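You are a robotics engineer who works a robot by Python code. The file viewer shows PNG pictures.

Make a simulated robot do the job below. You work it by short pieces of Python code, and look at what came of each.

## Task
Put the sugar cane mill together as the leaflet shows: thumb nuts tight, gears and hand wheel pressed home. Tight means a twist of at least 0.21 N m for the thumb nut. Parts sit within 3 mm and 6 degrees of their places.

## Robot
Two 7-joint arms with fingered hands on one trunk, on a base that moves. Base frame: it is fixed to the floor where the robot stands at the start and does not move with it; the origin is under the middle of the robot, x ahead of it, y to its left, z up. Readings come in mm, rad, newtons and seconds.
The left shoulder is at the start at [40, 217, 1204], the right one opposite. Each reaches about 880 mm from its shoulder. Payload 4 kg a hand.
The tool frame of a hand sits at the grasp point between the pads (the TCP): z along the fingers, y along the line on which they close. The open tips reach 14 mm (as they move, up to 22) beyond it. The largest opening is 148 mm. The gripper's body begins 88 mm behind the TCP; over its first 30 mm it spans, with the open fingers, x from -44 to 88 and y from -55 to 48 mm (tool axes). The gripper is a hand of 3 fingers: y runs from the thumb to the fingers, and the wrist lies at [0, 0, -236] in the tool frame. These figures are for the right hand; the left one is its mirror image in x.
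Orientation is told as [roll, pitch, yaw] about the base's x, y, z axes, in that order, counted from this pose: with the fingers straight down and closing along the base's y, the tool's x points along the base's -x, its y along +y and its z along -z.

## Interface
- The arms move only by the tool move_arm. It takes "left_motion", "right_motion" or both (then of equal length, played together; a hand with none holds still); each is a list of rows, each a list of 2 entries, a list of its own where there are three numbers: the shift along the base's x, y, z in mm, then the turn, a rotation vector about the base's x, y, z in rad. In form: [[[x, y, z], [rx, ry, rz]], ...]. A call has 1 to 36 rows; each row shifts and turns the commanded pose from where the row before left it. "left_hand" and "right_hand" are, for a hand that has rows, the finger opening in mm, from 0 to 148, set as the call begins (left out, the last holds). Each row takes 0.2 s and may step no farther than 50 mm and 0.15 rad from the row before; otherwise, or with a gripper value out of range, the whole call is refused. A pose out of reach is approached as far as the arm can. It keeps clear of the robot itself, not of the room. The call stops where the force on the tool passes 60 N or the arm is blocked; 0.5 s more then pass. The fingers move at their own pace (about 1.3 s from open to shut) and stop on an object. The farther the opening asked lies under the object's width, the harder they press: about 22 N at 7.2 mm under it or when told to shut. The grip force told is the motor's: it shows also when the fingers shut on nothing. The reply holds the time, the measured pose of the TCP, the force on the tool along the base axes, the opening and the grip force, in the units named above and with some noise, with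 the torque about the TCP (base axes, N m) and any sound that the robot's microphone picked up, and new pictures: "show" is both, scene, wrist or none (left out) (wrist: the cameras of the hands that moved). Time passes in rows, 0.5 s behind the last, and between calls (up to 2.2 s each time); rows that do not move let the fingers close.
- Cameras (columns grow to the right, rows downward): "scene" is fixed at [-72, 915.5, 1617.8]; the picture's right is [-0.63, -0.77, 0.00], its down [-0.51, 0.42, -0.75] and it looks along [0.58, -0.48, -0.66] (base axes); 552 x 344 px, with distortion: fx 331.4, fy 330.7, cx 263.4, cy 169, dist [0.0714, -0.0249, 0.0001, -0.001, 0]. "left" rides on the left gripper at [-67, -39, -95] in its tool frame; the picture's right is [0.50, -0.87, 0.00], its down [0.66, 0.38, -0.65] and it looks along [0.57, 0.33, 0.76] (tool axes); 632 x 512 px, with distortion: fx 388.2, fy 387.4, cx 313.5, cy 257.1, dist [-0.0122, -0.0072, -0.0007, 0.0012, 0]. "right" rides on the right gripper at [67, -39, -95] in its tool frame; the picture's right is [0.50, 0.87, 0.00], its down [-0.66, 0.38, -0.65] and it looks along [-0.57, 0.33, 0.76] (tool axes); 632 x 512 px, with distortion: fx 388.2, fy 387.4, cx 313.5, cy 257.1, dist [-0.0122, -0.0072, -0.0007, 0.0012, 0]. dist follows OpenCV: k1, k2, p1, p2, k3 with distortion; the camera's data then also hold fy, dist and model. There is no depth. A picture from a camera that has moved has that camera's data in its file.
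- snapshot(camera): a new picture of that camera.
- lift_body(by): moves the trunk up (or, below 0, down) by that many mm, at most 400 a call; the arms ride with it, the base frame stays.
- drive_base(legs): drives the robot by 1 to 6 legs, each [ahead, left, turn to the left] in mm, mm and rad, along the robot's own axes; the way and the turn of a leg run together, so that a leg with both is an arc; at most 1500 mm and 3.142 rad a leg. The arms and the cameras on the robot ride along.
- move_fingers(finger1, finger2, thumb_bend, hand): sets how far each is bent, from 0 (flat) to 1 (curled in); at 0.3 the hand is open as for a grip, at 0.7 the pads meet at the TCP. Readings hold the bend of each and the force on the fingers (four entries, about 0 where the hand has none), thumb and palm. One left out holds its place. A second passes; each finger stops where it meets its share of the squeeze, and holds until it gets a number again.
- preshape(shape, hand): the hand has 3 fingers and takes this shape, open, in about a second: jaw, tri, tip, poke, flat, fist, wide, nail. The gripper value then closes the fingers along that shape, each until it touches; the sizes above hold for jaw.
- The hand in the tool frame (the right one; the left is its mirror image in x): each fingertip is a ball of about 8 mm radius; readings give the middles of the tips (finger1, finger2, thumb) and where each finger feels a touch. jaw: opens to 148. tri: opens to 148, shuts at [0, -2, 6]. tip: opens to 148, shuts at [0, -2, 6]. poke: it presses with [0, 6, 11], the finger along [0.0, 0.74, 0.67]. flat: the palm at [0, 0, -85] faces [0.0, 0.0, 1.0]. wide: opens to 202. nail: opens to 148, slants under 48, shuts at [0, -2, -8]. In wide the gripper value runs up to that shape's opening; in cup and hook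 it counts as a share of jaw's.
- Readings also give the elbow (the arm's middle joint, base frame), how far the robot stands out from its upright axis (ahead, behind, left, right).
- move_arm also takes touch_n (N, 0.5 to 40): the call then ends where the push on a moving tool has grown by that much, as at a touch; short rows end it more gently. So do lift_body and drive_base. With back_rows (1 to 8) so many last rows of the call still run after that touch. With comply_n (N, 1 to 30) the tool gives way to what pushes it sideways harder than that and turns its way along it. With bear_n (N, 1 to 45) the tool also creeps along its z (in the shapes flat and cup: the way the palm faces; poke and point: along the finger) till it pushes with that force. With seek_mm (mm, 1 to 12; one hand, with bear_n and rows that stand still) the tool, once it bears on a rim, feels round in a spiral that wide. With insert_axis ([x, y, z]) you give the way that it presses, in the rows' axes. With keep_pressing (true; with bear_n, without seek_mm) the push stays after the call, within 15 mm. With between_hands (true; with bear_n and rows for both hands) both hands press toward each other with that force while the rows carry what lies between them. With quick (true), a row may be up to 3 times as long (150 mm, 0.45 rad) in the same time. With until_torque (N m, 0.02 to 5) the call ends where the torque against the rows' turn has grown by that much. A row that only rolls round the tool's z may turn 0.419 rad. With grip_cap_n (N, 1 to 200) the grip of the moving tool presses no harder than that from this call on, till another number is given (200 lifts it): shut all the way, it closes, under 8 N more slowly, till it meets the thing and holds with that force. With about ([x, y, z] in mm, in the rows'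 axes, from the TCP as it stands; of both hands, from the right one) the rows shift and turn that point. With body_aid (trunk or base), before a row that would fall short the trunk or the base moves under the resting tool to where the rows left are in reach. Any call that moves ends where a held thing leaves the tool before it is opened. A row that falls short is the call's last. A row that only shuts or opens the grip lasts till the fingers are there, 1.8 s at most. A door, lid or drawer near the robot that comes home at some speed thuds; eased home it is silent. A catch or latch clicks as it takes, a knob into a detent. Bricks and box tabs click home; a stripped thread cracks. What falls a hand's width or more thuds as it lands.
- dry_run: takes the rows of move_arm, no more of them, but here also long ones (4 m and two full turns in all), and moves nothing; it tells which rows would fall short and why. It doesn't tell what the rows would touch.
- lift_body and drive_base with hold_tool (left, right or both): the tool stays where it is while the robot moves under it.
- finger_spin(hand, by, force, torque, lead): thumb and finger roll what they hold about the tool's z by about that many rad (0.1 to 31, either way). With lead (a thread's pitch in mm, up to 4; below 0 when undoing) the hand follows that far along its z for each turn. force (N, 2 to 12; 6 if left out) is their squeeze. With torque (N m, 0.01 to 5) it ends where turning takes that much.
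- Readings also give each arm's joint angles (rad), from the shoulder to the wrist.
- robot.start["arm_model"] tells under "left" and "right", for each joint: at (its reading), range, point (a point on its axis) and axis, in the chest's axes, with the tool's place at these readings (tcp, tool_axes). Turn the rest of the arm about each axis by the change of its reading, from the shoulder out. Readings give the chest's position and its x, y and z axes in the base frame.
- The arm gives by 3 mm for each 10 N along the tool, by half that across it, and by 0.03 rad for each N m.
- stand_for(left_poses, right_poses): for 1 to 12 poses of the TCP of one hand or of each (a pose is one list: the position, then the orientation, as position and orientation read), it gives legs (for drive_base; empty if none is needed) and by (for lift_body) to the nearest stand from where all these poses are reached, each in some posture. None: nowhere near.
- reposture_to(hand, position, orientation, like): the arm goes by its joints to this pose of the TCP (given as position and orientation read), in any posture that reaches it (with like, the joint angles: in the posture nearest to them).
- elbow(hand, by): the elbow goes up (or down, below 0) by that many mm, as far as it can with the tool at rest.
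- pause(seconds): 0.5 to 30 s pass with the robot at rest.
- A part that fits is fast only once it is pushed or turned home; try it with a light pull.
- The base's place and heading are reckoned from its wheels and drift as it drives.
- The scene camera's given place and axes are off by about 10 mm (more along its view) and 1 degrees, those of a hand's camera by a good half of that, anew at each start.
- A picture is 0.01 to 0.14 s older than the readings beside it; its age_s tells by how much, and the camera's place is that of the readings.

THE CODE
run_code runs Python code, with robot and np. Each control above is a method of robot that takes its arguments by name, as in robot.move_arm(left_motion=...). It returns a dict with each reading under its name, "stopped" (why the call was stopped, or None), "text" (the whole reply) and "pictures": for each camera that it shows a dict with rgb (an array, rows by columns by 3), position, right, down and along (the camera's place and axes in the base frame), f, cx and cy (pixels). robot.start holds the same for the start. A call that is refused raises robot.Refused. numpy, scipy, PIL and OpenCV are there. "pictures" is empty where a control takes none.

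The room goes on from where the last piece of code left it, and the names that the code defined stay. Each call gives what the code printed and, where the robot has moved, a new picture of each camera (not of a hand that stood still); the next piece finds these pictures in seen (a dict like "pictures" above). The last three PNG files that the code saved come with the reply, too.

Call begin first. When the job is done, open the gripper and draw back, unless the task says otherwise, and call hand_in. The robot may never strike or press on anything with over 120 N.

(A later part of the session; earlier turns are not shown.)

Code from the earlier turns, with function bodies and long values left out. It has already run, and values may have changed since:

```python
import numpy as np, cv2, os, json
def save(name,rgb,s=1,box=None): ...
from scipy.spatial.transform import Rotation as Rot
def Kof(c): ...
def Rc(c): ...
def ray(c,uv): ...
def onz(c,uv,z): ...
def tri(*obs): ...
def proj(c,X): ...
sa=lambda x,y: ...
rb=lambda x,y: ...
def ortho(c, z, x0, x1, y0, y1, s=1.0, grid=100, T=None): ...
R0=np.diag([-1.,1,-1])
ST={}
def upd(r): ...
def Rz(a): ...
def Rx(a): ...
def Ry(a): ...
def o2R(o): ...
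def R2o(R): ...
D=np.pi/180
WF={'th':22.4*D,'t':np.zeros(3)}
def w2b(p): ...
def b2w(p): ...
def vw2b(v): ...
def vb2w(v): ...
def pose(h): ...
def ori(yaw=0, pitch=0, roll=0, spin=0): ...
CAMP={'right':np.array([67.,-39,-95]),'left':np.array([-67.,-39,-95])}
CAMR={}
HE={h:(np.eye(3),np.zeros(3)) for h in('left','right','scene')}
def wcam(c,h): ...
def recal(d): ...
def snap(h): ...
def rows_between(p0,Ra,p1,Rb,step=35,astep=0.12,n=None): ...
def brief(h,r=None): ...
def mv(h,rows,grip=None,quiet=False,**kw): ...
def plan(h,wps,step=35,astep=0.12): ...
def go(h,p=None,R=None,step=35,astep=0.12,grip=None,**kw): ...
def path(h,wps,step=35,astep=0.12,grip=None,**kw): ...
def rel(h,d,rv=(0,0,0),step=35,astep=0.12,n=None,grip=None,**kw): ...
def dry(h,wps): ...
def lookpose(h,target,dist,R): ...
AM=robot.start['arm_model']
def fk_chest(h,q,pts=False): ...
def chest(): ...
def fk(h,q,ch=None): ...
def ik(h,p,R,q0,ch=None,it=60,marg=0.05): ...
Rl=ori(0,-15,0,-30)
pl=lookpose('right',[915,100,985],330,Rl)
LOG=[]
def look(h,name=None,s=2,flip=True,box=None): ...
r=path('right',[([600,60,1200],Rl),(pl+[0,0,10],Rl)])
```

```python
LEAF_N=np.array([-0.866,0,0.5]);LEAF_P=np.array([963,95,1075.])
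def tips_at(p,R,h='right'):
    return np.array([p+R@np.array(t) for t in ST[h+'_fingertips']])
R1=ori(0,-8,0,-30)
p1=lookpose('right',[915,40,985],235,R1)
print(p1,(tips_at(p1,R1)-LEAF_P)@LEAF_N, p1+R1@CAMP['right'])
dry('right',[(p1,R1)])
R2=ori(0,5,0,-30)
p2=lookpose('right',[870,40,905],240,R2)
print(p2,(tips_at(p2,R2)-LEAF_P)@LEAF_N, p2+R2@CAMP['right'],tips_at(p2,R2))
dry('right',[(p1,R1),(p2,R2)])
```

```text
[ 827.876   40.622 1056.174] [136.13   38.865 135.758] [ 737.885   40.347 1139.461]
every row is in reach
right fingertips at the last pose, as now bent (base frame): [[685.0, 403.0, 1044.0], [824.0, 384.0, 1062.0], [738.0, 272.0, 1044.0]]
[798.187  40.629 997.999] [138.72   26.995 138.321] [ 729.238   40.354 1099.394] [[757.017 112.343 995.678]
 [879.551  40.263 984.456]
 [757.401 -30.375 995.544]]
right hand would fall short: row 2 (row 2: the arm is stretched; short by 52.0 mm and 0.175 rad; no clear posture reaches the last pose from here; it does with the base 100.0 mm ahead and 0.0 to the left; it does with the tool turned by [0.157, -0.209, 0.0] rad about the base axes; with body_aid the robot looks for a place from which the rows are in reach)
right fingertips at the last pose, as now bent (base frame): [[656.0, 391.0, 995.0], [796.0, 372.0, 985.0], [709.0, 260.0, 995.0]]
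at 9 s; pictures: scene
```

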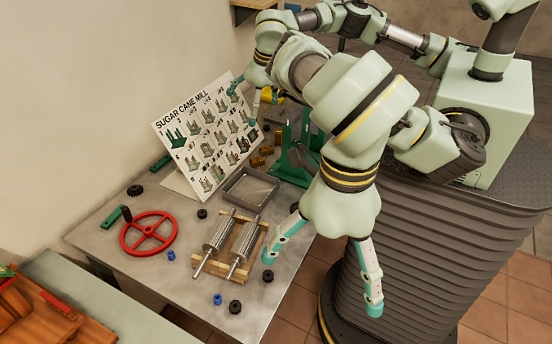

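```python
def lookn(h,n=4):
    cs=[snap(h) for i in range(n)];c=dict(cs[0])
    c['rgb']=np.mean([x['rgb'] for x in cs],0).round().astype(np.uint8)
    c['p_raw']=np.mean([x['p_raw'] for x in cs],0)
    c['R_raw']=Rot.from_matrix(np.array([x['R_raw'] for x in cs])).mean().as_matrix()
    c['spread']=np.std([x['p_raw'] for x in cs],0)
    c['base']=tuple(ST['robot x, y, heading']);c['tcp']=pose(h) if h!='scene' else None
    recal(c);LOG.append(c);return c
go('right',p1,R1)
c=lookn('right');print(c['spread'],ST['t'])
im=c['rgb'][::-1,::-1]
save('a.png',im,4,(40,190,340,512));save('b.png',im,4,(300,190,600,512))
```

```text
r t=10.5 p=[ 830.9   43.  1055.2] o=[  4.   -6.9 -30.2] F=[ 0.6 -0.2 -0.3] T=[-0.01 -0.01  0.  ] gap=148.1 gf=0.1 ff=[0.1 0.1 0.1 0. ] q=[ 1.74 -0.32 -1.78  0.23 -1.94  1.88  2.03]
   ["right joints allow a turn about the tool's z of: [1.047, -5.061]"]
[0. 0. 0.] 10.5
at 10 s; pictures: scene, right, a.png, b.png
```

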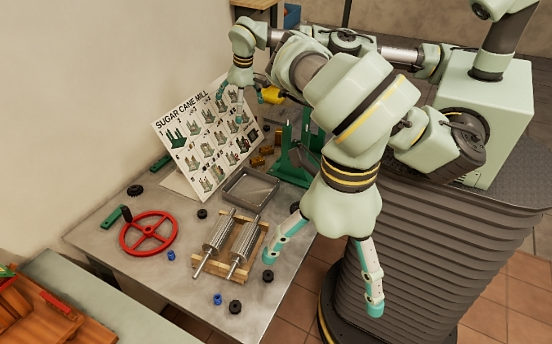

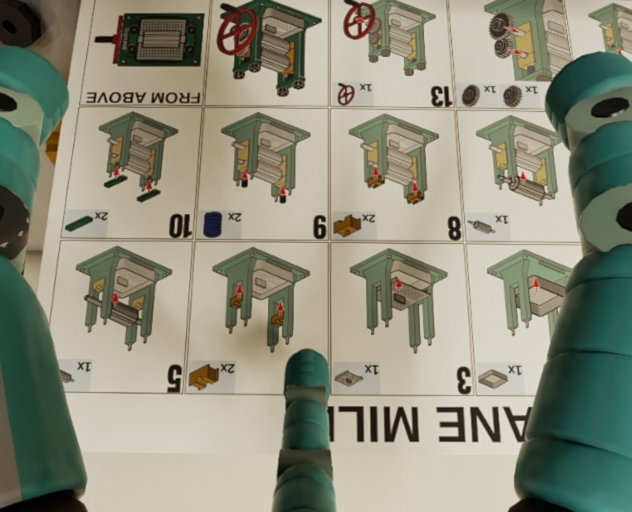

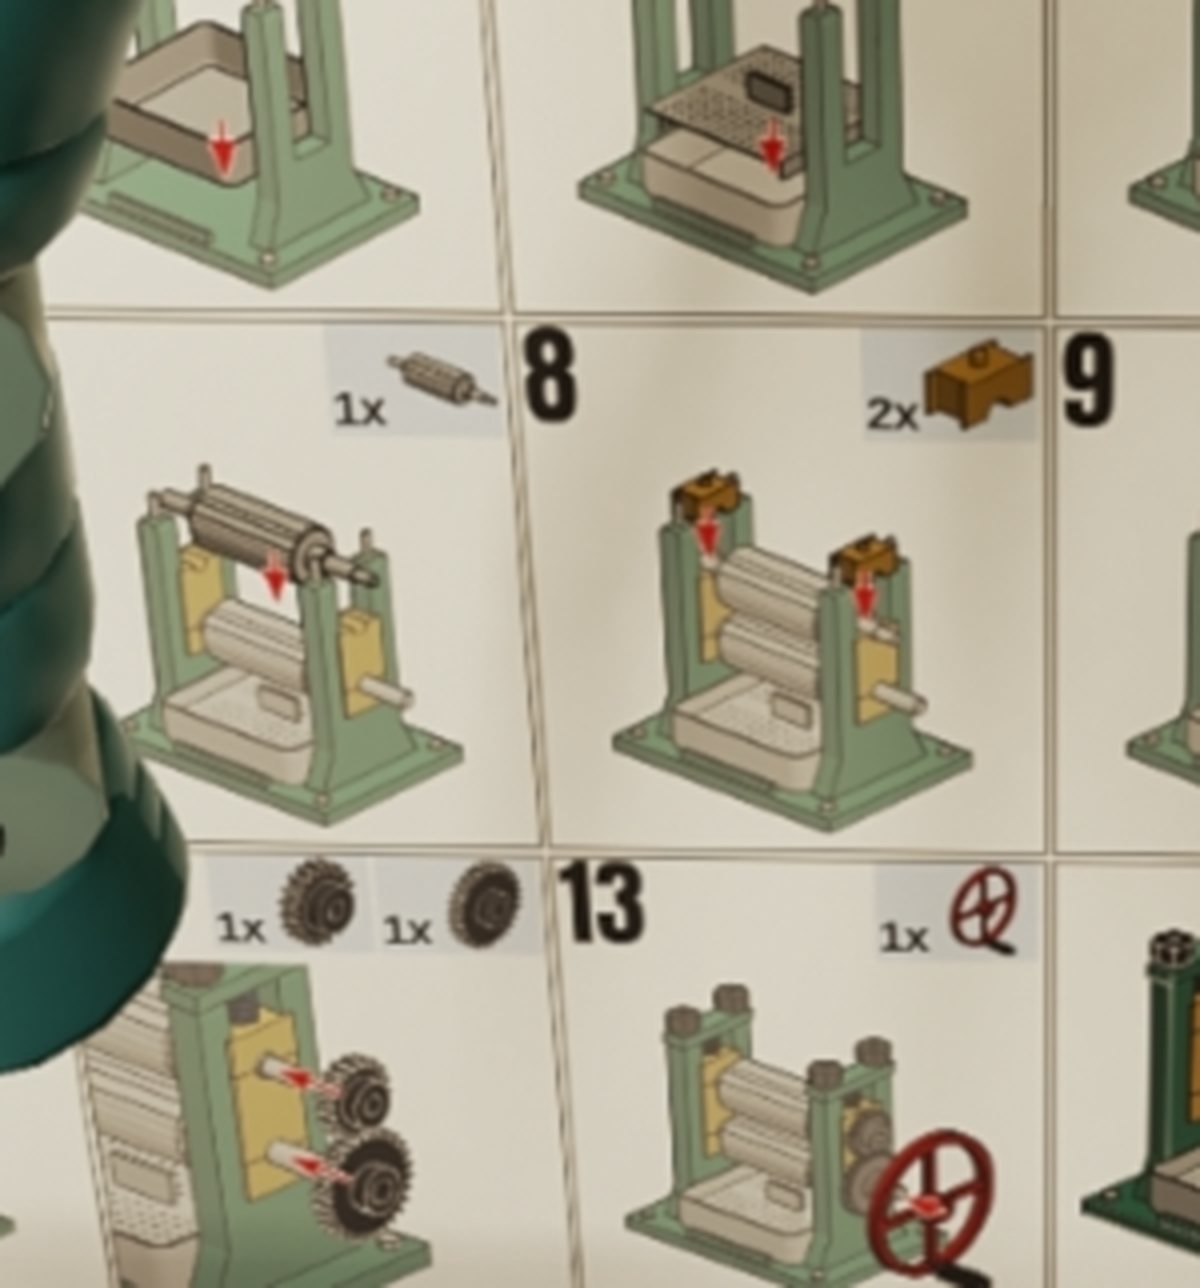

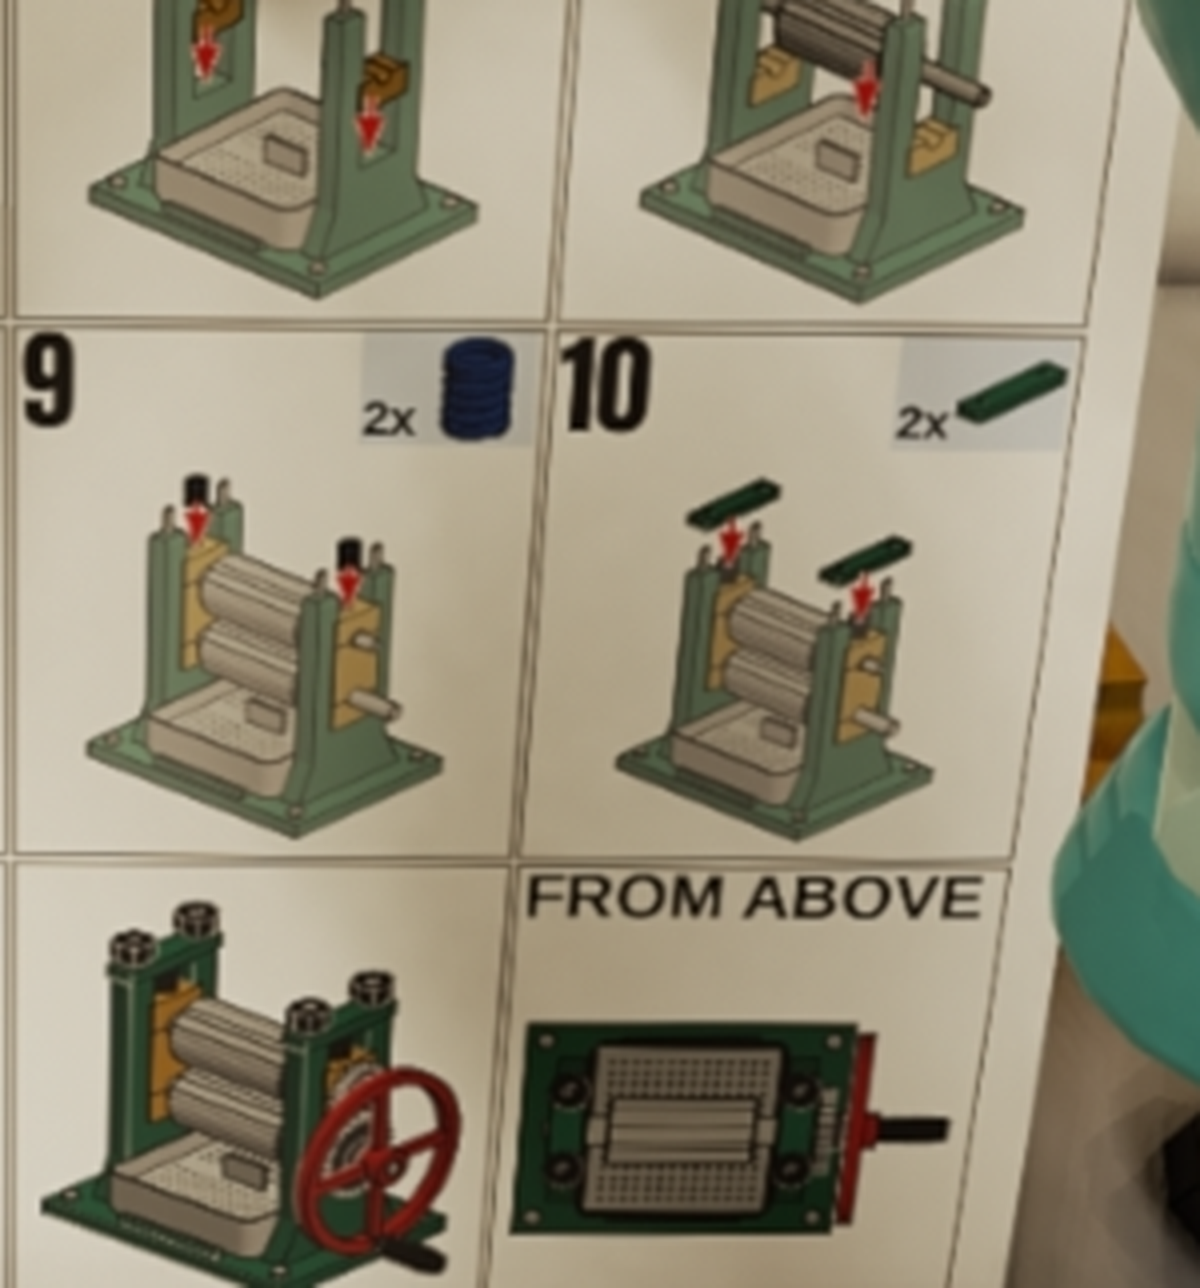

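```python
import time
c=LOG[-1]
def safe_seq(h,wps):
    r=robot.dry_run(**{h+'_motion':plan(h,wps,1e9,1e9)});return r['text'].split('\n')[0]
tg=np.array([860,40,900.])
cands=[]
for az,pitch,roll,dist in [(0,-10,0,420),(0,15,0,400),(35,0,0,420),(60,10,0,420),(30,-20,25,420),(10,0,-25,420),(100,25,0,430),(140,35,0,430)]:
    Rb=ori(az,pitch,roll,-30);p=lookpose('right',tg,dist,Rb);cands.append((p,Rb))
    print(az,pitch,roll,p.round(),tips_at(p,Rb)[:,2].round(),(p+Rb@CAMP['right']).round())
print(safe_seq('right',[([700,40,1170],R1)]+cands[:6]))
```

```text
0 -10 0 [ 627.   41. 1085.] [1072. 1093. 1072.] [ 534.   41. 1165.]
0 15 0 [ 736.   41. 1148.] [1153. 1121. 1153.] [ 685.   41. 1260.]
35 0 0 [ 698.  -73. 1122.] [1117. 1116. 1116.] [ 634. -117. 1217.]
60 10 0 [ 781.  -95. 1153.] [1155. 1133. 1154.] [ 752. -147. 1260.]
30 -20 25 [ 686. -168. 1022.] [1032. 1045.  975.] [ 618. -254. 1077.]
10 0 -25 [ 649.   99. 1101.] [1066. 1096. 1126.] [ 566.  125. 1187.]
100 25 0 [ 874.  -47. 1195.] [1207. 1154. 1206.] [ 880.  -76. 1314.]
140 35 0 [ 886.   17. 1205.] [1224. 1153. 1224.] [ 894.   11. 1328.]
right hand would fall short: row 3 (row 3: the arm is stretched; short by 9.0 mm and 0.035 rad; another posture of the arm reaches the last pose; with body_aid the robot looks for a place from which the rows are in reach)
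at 10 s; pictures: scene
```

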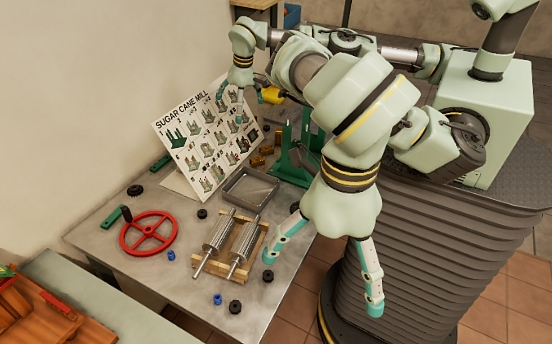

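```python
def trygo(h,p,R,**kw):
    t=safe_seq(h,[(p,R)])
    if not t.startswith('every'): print('skip',np.round(p),t);return None
    return go(h,p,R,**kw)
CAL={'right':[],'left':[]}
CAL['right']+= [LOG[0],LOG[1]]
go('right',[700,40,1170],R1,quiet=True)
for p,Rb in [([620,60,1140],ori(0,-10,0,-30)),([700,40,1150],ori(0,10,0,-30)),([690,-80,1140],ori(35,0,0,-30)),([750,-130,1160],ori(65,0,0,-30)),([680,-170,1170],ori(30,-15,25,-30)),([640,80,1150],ori(10,0,-22,-30)),([800,-200,1180],ori(95,0,0,-30)),([560,-50,1230],ori(15,5,0,-30))]:
    if trygo('right',p,Rb,quiet=True):
        robot.pause(seconds=0.5);CAL['right'].append(look('right'))
def mosaic(cs,name,cols=3,s=0.8,flip=True):
    ims=[c['rgb'][::-1,::-1] if flip else c['rgb'] for c in cs]
    while len(ims)%cols: ims.append(np.zeros_like(ims[0]))
    save(name,np.vstack([np.hstack(ims[i:i+cols]) for i in range(0,len(ims),cols)]),s)
mosaic(CAL['right'][2:],'a.png');brief('right')
```

```text
r t=33.3 p=[ 561.6  -49.2 1231.1] o=[ -2.5   3.8 -15.1] F=[-0.6 -0.2  0. ] T=[ 0.03  0.01 -0.04] gap=148.1 gf=0.1 ff=[0.1 0.1 0.1 0.1] q=[ 2.27  0.32 -1.68  1.65 -1.54  2.07  2.45]
at 34 s; pictures: scene, right, a.png
```

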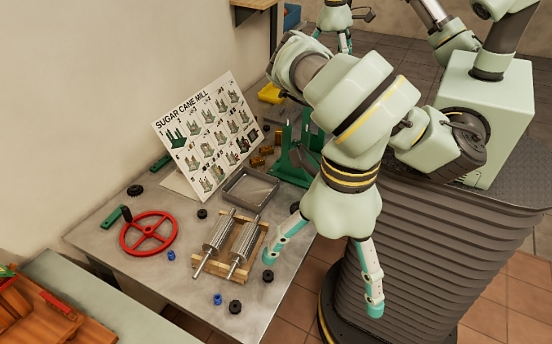

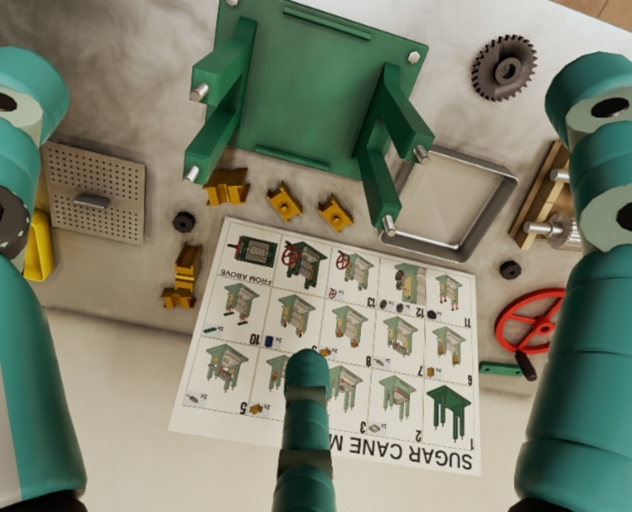

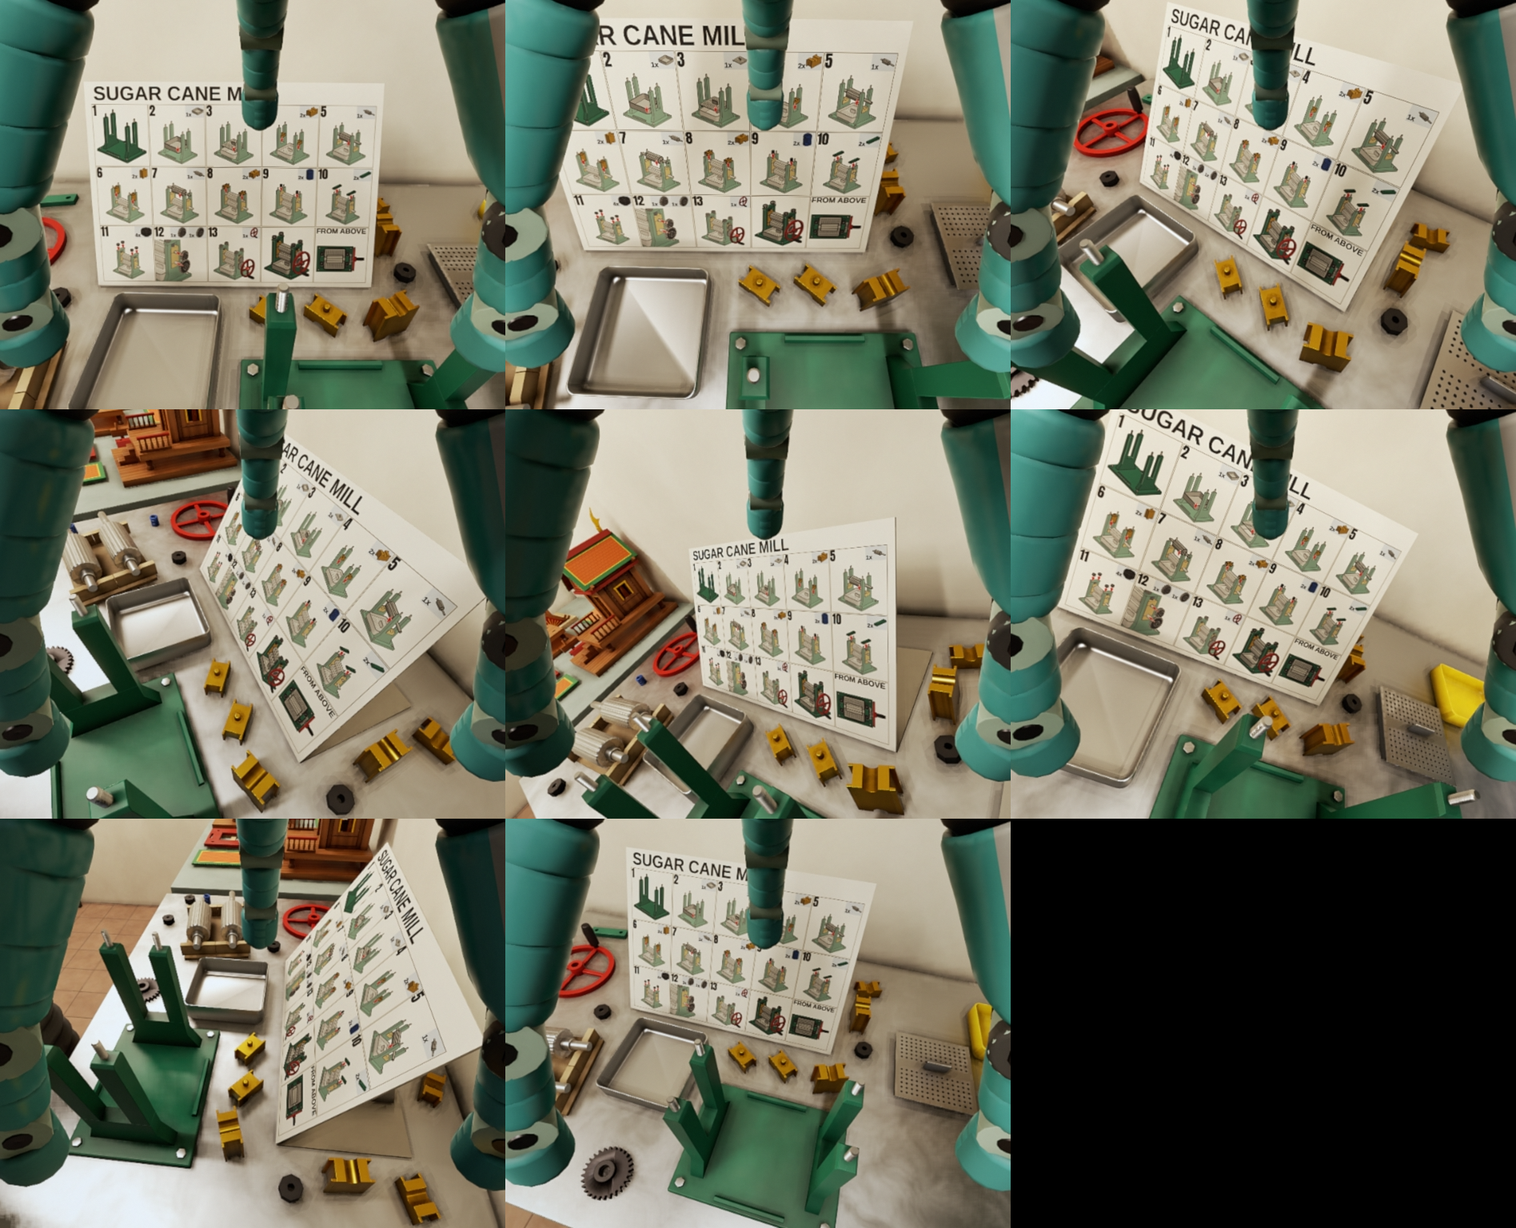

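```python
MQ=np.array([1,1,-1,1,-1,-1,-1.])
def repost(h,p,R,like=None):
    a=dict(hand=h,position=list(map(float,w2b(p))),orientation=list(map(float,R2o(Rz(WF['th'])@R))))
    if like is not None: a['like']=list(map(float,like))
    r=upd(robot.reposture_to(**a));brief(h,r);return r
go('right',[520,-330,1200],ori(30))
path('left',[([430,420,1250],None)])
print(safe_seq('left',[([500,330,1230],ori(270)),([500,330,1230],ori(180))]))
print(safe_seq('left',[([500,330,1230],ori(90)),([500,330,1230],ori(180))]))
```

```text
r t=36.2 p=[ 521.2 -330.5 1199.2] o=[ 0.2  0.1 30.1] F=[1.4 0.5 0.3] T=[-0.02 -0.01  0.01] gap=148.1 gf=0.2 ff=[0.  0.  0.  0.1] q=[ 2.5   1.07 -1.96  2.   -1.81  2.26  1.14]
   ["right joints allow a turn about the tool's z of: [1.92, -4.189]"]
l t=38.9 p=[ 427.8  419.7 1251.1] o=[-0.  -0.1 -0.3] F=[ 0.1 -0.7  0.3] T=[ 0.    0.   -0.01] gap=147.8 gf=0.1 ff=[0. 0. 0. 0.] q=[ 2.06 -0.17  1.04  1.98 -1.4  -2.37  0.4 ]
   ["left joints allow a turn about the tool's z of: [3.665, -2.618]"]
every row is in reach
left hand would fall short: row 2 (row 2: joint 2, 7 at its end (1 is at the shoulder); short by 1.0 mm and 1.065 rad; another posture of the arm reaches the last pose; with body_aid the robot looks for a place from which the rows are in reach)
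at 39 s; pictures: scene, right, left
```

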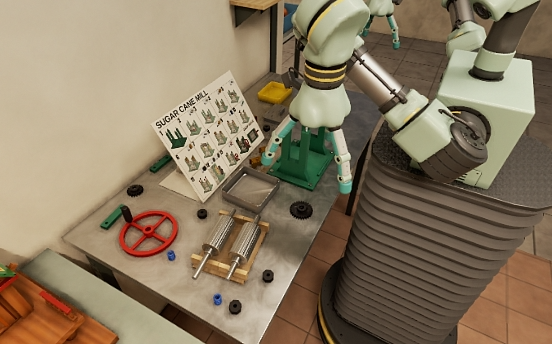

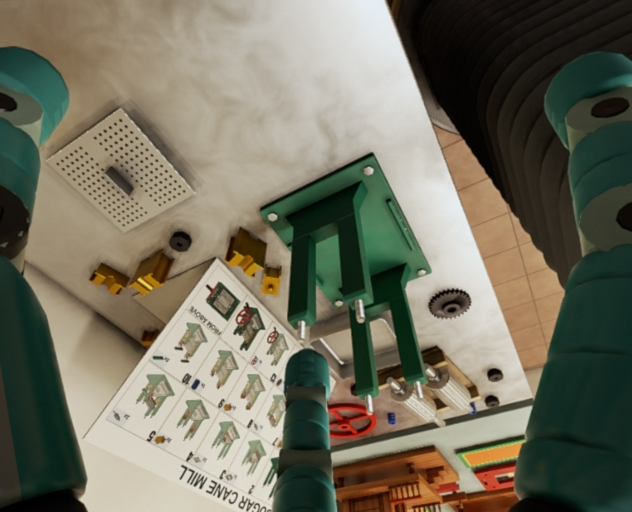

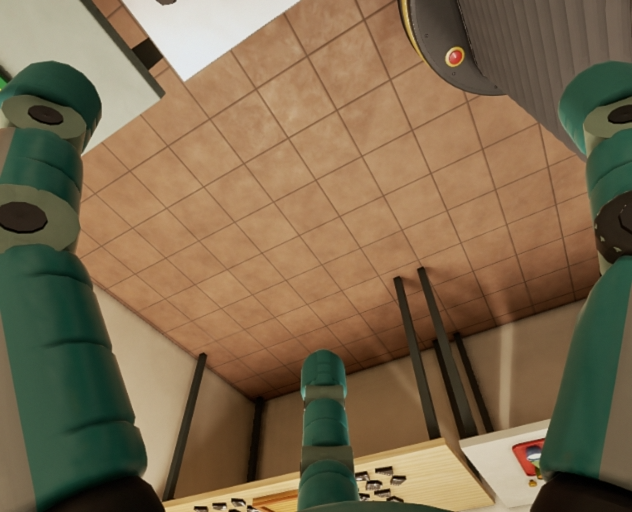

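```python
MQ=np.array([1,1,-1,1,-1,1,-1.])
def mir(R): return np.diag([1,-1,1.])@R@np.diag([-1.,1,1])
def oriL(*a,**k): return mir(ori(*a,**k))
path('left',[([500,330,1230],ori(290)),([540,260,1220],oriL(15,0,0,-30))])
CAL['left'].append(look('left'))
for p,Rb in [([620,130,1140],oriL(0,-10,0,-30)),([700,150,1150],oriL(0,10,0,-30)),([690,270,1140],oriL(35,0,0,-30)),([750,320,1160],oriL(65,0,0,-30)),([680,360,1170],oriL(30,-15,25,-30)),([640,110,1150],oriL(10,0,-22,-30)),([800,390,1180],oriL(95,0,0,-30))]:
    if trygo('left',p,Rb,quiet=True):
        robot.pause(seconds=0.5);CAL['left'].append(look('left'))
mosaic(CAL['left'],'a.png');brief('left')
```

```text
l t=45.0 p=[ 533.2  276.  1222.3] o=[  -0.4    0.2 -144.8] F=[-0.5 -0.6 -0.2] T=[-0.04 -0.02  0.01] gap=147.8 gf=0.2 ff=[0. 0. 0. 0.] q=[ 2.9  -0.32  2.57  1.96 -2.32 -1.39 -1.25]
   ["left hand out of reach, approached as far as the arm can: row 23 (row 23: the arm would meet the robot's body; short by 6.0 mm and 0.122 rad)", "left joints allow a turn about the tool's z of: [1.745, 0.0]"]
skip [ 620  130 1140] left hand would fall short: row 1 (row 1: the arm would meet the robot's body; short by 188.0 mm and 0.192 rad; another posture of the arm reaches the last pose; with body_aid the robot looks for a place from which the rows are in reach)
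skip [ 700  150 1150] left hand would fall short: row 1 (row 1: the arm would meet the robot's body; short by 221.0 mm and 0.192 rad; another posture of the arm reaches the last pose; with body_aid the robot looks for a place from which the rows are in reach)
skip [ 640  110 1150] left hand would fall short: row 1 (row 1: the arm would meet the robot's body; short by 181.0 mm and 0.681 rad; another posture of the arm reaches the last pose; with body_aid the robot looks for a place from which the rows are in reach)
skip [ 800  390 1180] left hand would fall short: row 1 (row 1: the arm is stretched; short by 11.0 mm and 0.105 rad; the last pose is in reach with the trunk moved by 50.0 mm; with body_aid the robot looks for a place from which the rows are in reach)
l t=51.4 p=[ 681.8  361.9 1169.7] o=[ 29.    1.7 177.1] F=[-0.7 -0.2  0.4] T=[0.02 0.01 0.02] gap=147.8 gf=0.1 ff=[0.  0.1 0.  0. ] q=[ 2.3   0.1   2.26  1.22 -1.52 -2.1  -1.84]
at 52 s; pictures: scene, left, a.png
```

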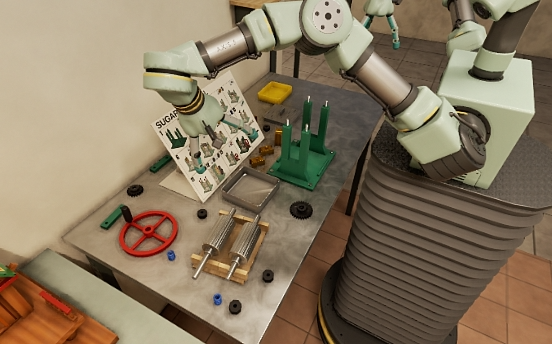

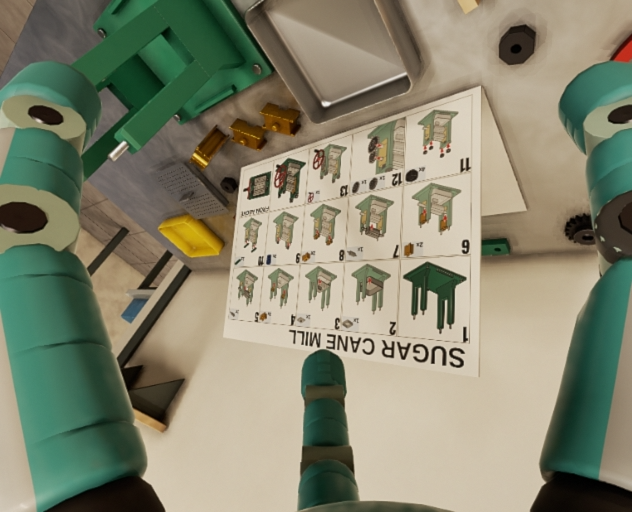

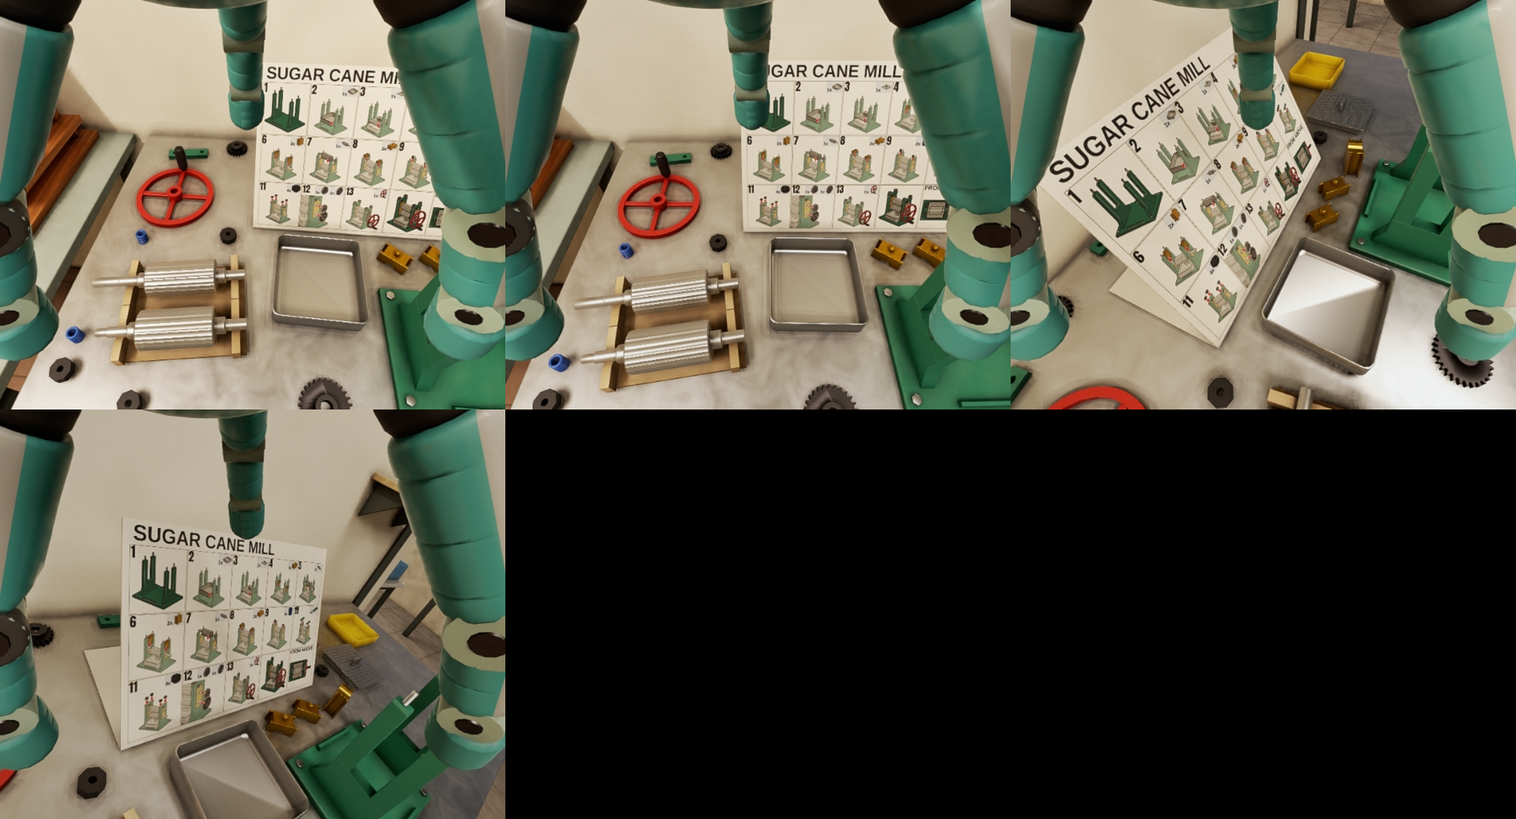

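```python
go('left',[560,340,1230],oriL(30))
repost('left',[540,330,1230],oriL(30),MQ*np.array(ST['right_joint angles']))
for p,Rb in [([620,130,1140],oriL(0,-10,0,-30)),([700,150,1150],oriL(0,10,0,-30)),([640,110,1150],oriL(10,0,-22,-30)),([690,270,1140],oriL(35,0,0,-30)),([800,390,1170],oriL(95,-5,0,-30))]:
    if trygo('left',p,Rb,quiet=True):
        robot.pause(seconds=0.5);CAL['left'].append(look('left'))
mosaic(CAL['left'][4:],'a.png');brief('left')
```

```text
l t=54.5 p=[ 561.1  339.4 1230.4] o=[ -0.2  -0.3 150.2] F=[ 0.9 -0.1 -0.3] T=[-0.01 -0.01  0.01] gap=147.8 gf=0.0 ff=[0. 0. 0. 0.] q=[ 1.94 -0.41  1.16  1.79 -0.96 -2.65 -2.54]
   ["left joints allow a turn about the tool's z of: [0.524, -5.411]"]
Traceback (most recent call last):
  File "code14", line 3, in <module>
    repost('left',[540,330,1230],oriL(30),MQ*np.array(ST['right_joint angles']))
    ~~~~~~^^^^^^^^^^^^^^^^^^^^^^^^^^^^^^^^^^^^^^^^^^^^^^^^^^^^^^^^^^^^^^^^^^^^^^
  File "code12", line 6, in repost
    r=upd(robot.reposture_to(**a));brief(h,r);return r
          ~~~~~~~~~~~~~~~~~~^^^^^
Refused: it found no way there; nothing moved
at 55 s; pictures: scene, left
```

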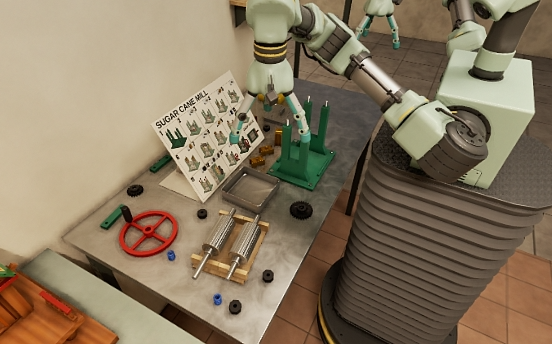

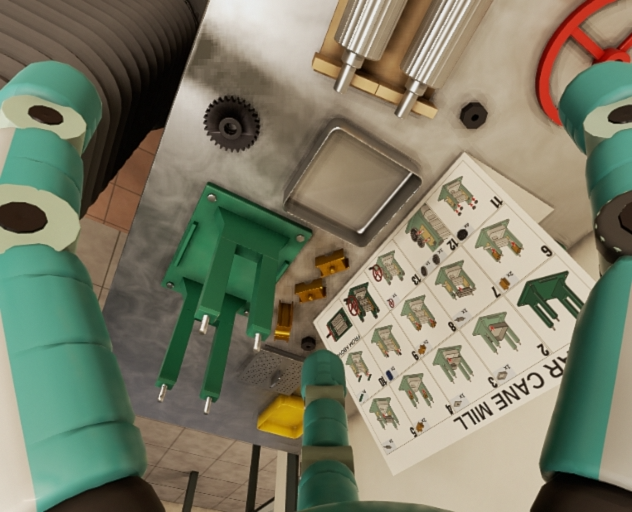

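```python
def armpts(h,q,ch=None):
    c,C=ch or chest();p,R,Pj,Aj=fk_chest(h,q,True);return np.array([C@x+c for x in (Pj[1],Pj[3],Pj[5],p)])
q0=np.array(ST['left_joint angles'])
for q in ([1.3,0.4,1.2,1.5,-0.9,-0.6,-1.5],[1.2,0.5,1.3,1.6,0,0.6,-1.5],[1.5,0.7,1.6,1.7,1.2,1.2,-1.3]):
    print(armpts('left',q).round(),fk('left',q)[1][:,2])
```

```text
[[ 210.  213. 1205.]
 [ 527.  379. 1128.]
 [ 503.  634. 1240.]
 [ 479.  868. 1225.]] [-0.103  0.993 -0.063]
[[ 210.  213. 1205.]
 [ 500.  412. 1101.]
 [ 426.  658. 1211.]
 [ 252.  775. 1319.]] [-0.738  0.497  0.457]
[[ 210.  213. 1205.]
 [ 471.  469. 1186.]
 [ 287.  680. 1192.]
 [ 181.  754.  995.]] [-0.451  0.313 -0.836]
at 55 s; pictures: none, as the robot has not moved
```

```python
qr=np.array(ST['right_joint angles'])
print(armpts('left',qr).round(),armpts('right',qr).round())
for s in np.linspace(0,1,9):
    q=q0+(qr-q0)*s;print(armpts('left',q).round().ravel(),fk('left',q)[1][:,2])
try: repost('left',[540,330,1230],oriL(30),qr)
except robot.Refused as e: print(e)
```

```text
[[ 210.  213. 1205.]
 [ 337.  517. 1363.]
 [ 521.  320. 1438.]
 [ 521.  321. 1203.]] [[ 207. -221. 1203.]
 [ 331. -528. 1360.]
 [ 516. -334. 1436.]
 [ 516. -333. 1201.]]
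[ 210.  213. 1205.  528.   91. 1340.  557.  337. 1469.  557.  338. 1233.] [ 0.003  0.006 -1.   ]
[ 210.  213. 1205.  526.  149. 1378.  446.  346. 1560.  525.  495. 1395.] [ 0.332  0.631 -0.701]
[ 210.  213. 1205.  514.  207. 1409.  351.  310. 1611.  343.  545. 1600.] [-0.033  0.998 -0.049]
[ 210.  213. 1205.  494.  262. 1431.  298.  250. 1629.  148.  392. 1744.] [-0.634  0.602  0.486]
[ 210.  213. 1205.  469.  317. 1442.  296.  194. 1624.  122.  124. 1767.] [-0.739 -0.296  0.605]
[ 210.  213. 1205.  440.  371. 1441.  340.  167. 1604.  297.  -53. 1677.] [-0.183 -0.933  0.31 ]
[ 210.  213. 1205.  409.  424. 1429.  407.  182. 1570.  518.  -19. 1516.] [ 0.467 -0.854 -0.229]
[ 210.  213. 1205.  374.  473. 1403.  474.  239. 1517.  605.  160. 1336.] [ 0.553 -0.333 -0.764]
[ 210.  213. 1205.  337.  517. 1363.  521.  320. 1438.  521.  321. 1203.] [ 0.     0.004 -1.   ]
it found no way there; nothing moved
at 55 s; pictures: scene
```

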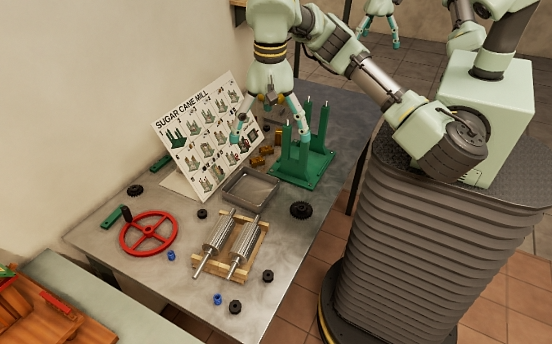

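```python
qB=np.array([1.5,0.2,-0.3,1.3,-1.2,0.0,-0.7])
hops=[q0+(qB-q0)*s for s in (0.3,0.6,0.85)]+[qB+(qr-qB)*s for s in (0.15,0.4,0.7,1.0)]
for q in [q0]+hops: print(q,armpts('left',q)[1:].round().ravel(),fk('left',q)[1][:,2])
```

```text
[ 1.939 -0.408  1.164  1.794 -0.955 -2.653 -2.543] [ 528.   91. 1340.  557.  337. 1469.  557.  338. 1233.] [ 0.003  0.006 -1.   ]
[ 1.807 -0.226  0.725  1.646 -1.028 -1.857 -1.99 ] [ 554.  148. 1311.  556.  326. 1526.  620.  505. 1388.] [ 0.274  0.762 -0.587]
[ 1.676 -0.043  0.286  1.498 -1.102 -1.061 -1.437] [ 570.  203. 1271.  596.  277. 1539.  642.  490. 1630.] [0.194 0.902 0.386]
[ 1.566  0.109 -0.08   1.374 -1.163 -0.398 -0.976] [ 573.  247. 1233.  660.  234. 1498.  722.  298. 1716.] [0.262 0.273 0.926]
[ 1.654  0.33  -0.553  1.406 -1.289  0.336 -0.423] [ 558.  314. 1260.  655.  203. 1497.  708.   43. 1661.] [ 0.229 -0.679  0.698]
[ 1.912  0.546 -0.975  1.582 -1.437  0.896  0.039] [ 511.  379. 1330.  593.  195. 1524.  663.  -30. 1514.] [ 0.298 -0.954 -0.039]
[ 2.22   0.805 -1.482  1.793 -1.614  1.569  0.593] [ 428.  453. 1373.  553.  237. 1500.  651.  124. 1317.] [ 0.414 -0.481 -0.773]
[ 2.529  1.065 -1.988  2.005 -1.792  2.241  1.147] [ 337.  517. 1363.  521.  320. 1438.  521.  321. 1203.] [ 0.     0.004 -1.   ]
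at 55 s; pictures: none, as the robot has not moved
```

```python
def qgo(h,q):
    p,R=fk(h,q);U,_,Vt=np.linalg.svd(R);return repost(h,p,U@Vt,q)
hops[-1]=hops[-1]
for q in hops:
    r=qgo('left',q)
    if r['stopped'] or np.abs(np.array(ST['left_joint angles'])-q).max()>0.7: print('differs');break
```

```text
l t=56.4 p=[ 621.   504.2 1388.2] o=[ -41.4   38.4 -164.1] F=[ 0.5  0.1 -0.3] T=[ 0.04 -0.02  0.01] gap=147.8 gf=0.0 ff=[0.  0.1 0.  0. ] q=[ 1.81 -0.23  0.71  1.66 -1.02 -1.87 -1.99]
l t=59.1 p=[ 643.   489.6 1630.9] o=[-171.    67.    87.7] F=[-0.5  0.4 -0.1] T=[-0.01 -0.02 -0.04] gap=147.8 gf=0.0 ff=[0.  0.1 0.  0.1] q=[ 1.69 -0.04  0.27  1.5  -1.09 -1.08 -1.44]
l t=61.5 p=[ 721.1  296.8 1714.5] o=[-177.3   21.9   53.3] F=[-0.  -0.5 -0.3] T=[-0.01 -0.02  0.02] gap=147.8 gf=0.1 ff=[0.1 0.  0.1 0. ] q=[ 1.57  0.1  -0.08  1.39 -1.13 -0.4  -1.02]
l t=64.0 p=[ 708.7   42.1 1660.3] o=[-134.3    0.3   18.4] F=[ 0.3  0.9 -0.5] T=[ 0.01  0.01 -0.02] gap=147.8 gf=0.1 ff=[0.  0.  0.1 0.1] q=[ 1.67  0.35 -0.6   1.42 -1.26  0.29 -0.39]
l t=65.6 p=[ 664.4  -29.2 1515.1] o=[-87.7  13.9  18.1] F=[-0.6  0.1  0. ] T=[ 0.04 -0.05  0.04] gap=147.8 gf=0.0 ff=[0.1 0.  0.  0. ] q=[ 1.96  0.56 -1.04  1.59 -1.38  0.85  0.04]
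l t=67.4 p=[ 649.6  125.9 1315.7] o=[-30.3  26.6  78.2] F=[-0.4  0.9  0.9] T=[ 0.01  0.02 -0.04] gap=147.8 gf=0.0 ff=[0.  0.  0.1 0. ] q=[ 2.21  0.81 -1.46  1.81 -1.63  1.58  0.61]
l t=69.8 p=[ 520.4  322.8 1201.9] o=[ -0.1  -0.1 149. ] F=[-0.5 -0.3 -0.6] T=[-0.05 -0.01 -0.02] gap=147.8 gf=0.1 ff=[0.1 0.1 0.  0. ] q=[ 2.48  1.08 -1.92  2.02 -1.82  2.28  1.15]
at 70 s; pictures: scene, left
```

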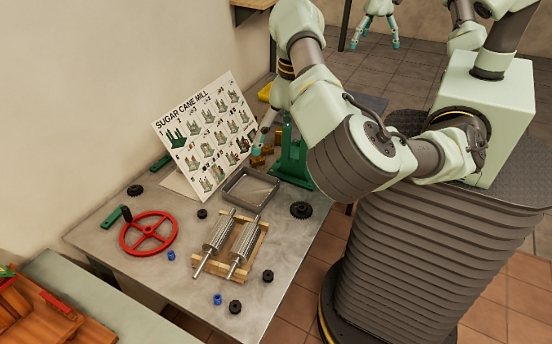

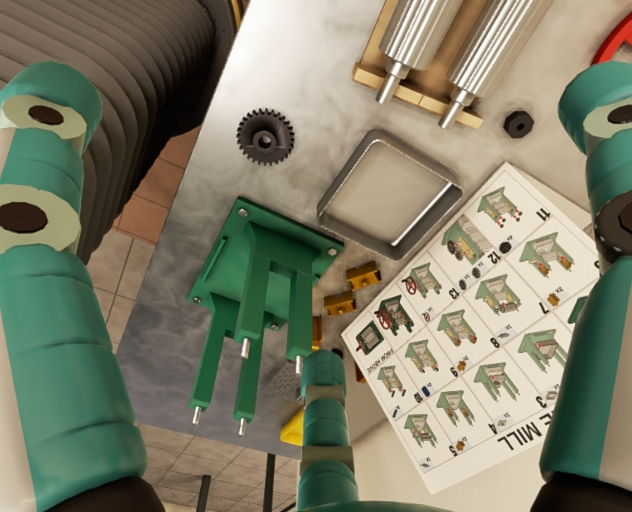

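```python
CAL['left'].append(look('left'))
for p,Rb in [([620,130,1140],oriL(0,-10,0,-30)),([700,150,1150],oriL(0,10,0,-30)),([800,170,1050],oriL(0,-6,0,-30)),([640,110,1150],oriL(10,0,-22,-30)),([690,270,1140],oriL(35,0,0,-30)),([800,390,1170],oriL(95,-5,0,-30))]:
    if trygo('left',p,Rb,quiet=True):
        robot.pause(seconds=0.5);CAL['left'].append(look('left'))
mosaic(CAL['left'][5:],'a.png');brief('left')
save('b.png',CAL['left'][7]['rgb'][::-1,::-1],3,(60,130,480,512))
```

```text
skip [ 800  390 1170] left hand would fall short: row 1 (row 1: the arm is stretched; short by 10.0 mm and 0.052 rad; the last pose is in reach with the trunk moved by 50.0 mm; with body_aid the robot looks for a place from which the rows are in reach)
l t=81.3 p=[ 687.3  269.4 1139.4] o=[  0.3   0.2 175.1] F=[-0.3 -0.2  0.2] T=[-0.   -0.01  0.02] gap=147.8 gf=0.0 ff=[0.  0.  0.1 0. ] q=[ 2.16  0.73 -1.98  1.54 -1.77  1.94  1.59]
at 82 s; pictures: scene, left, a.png, b.png
```

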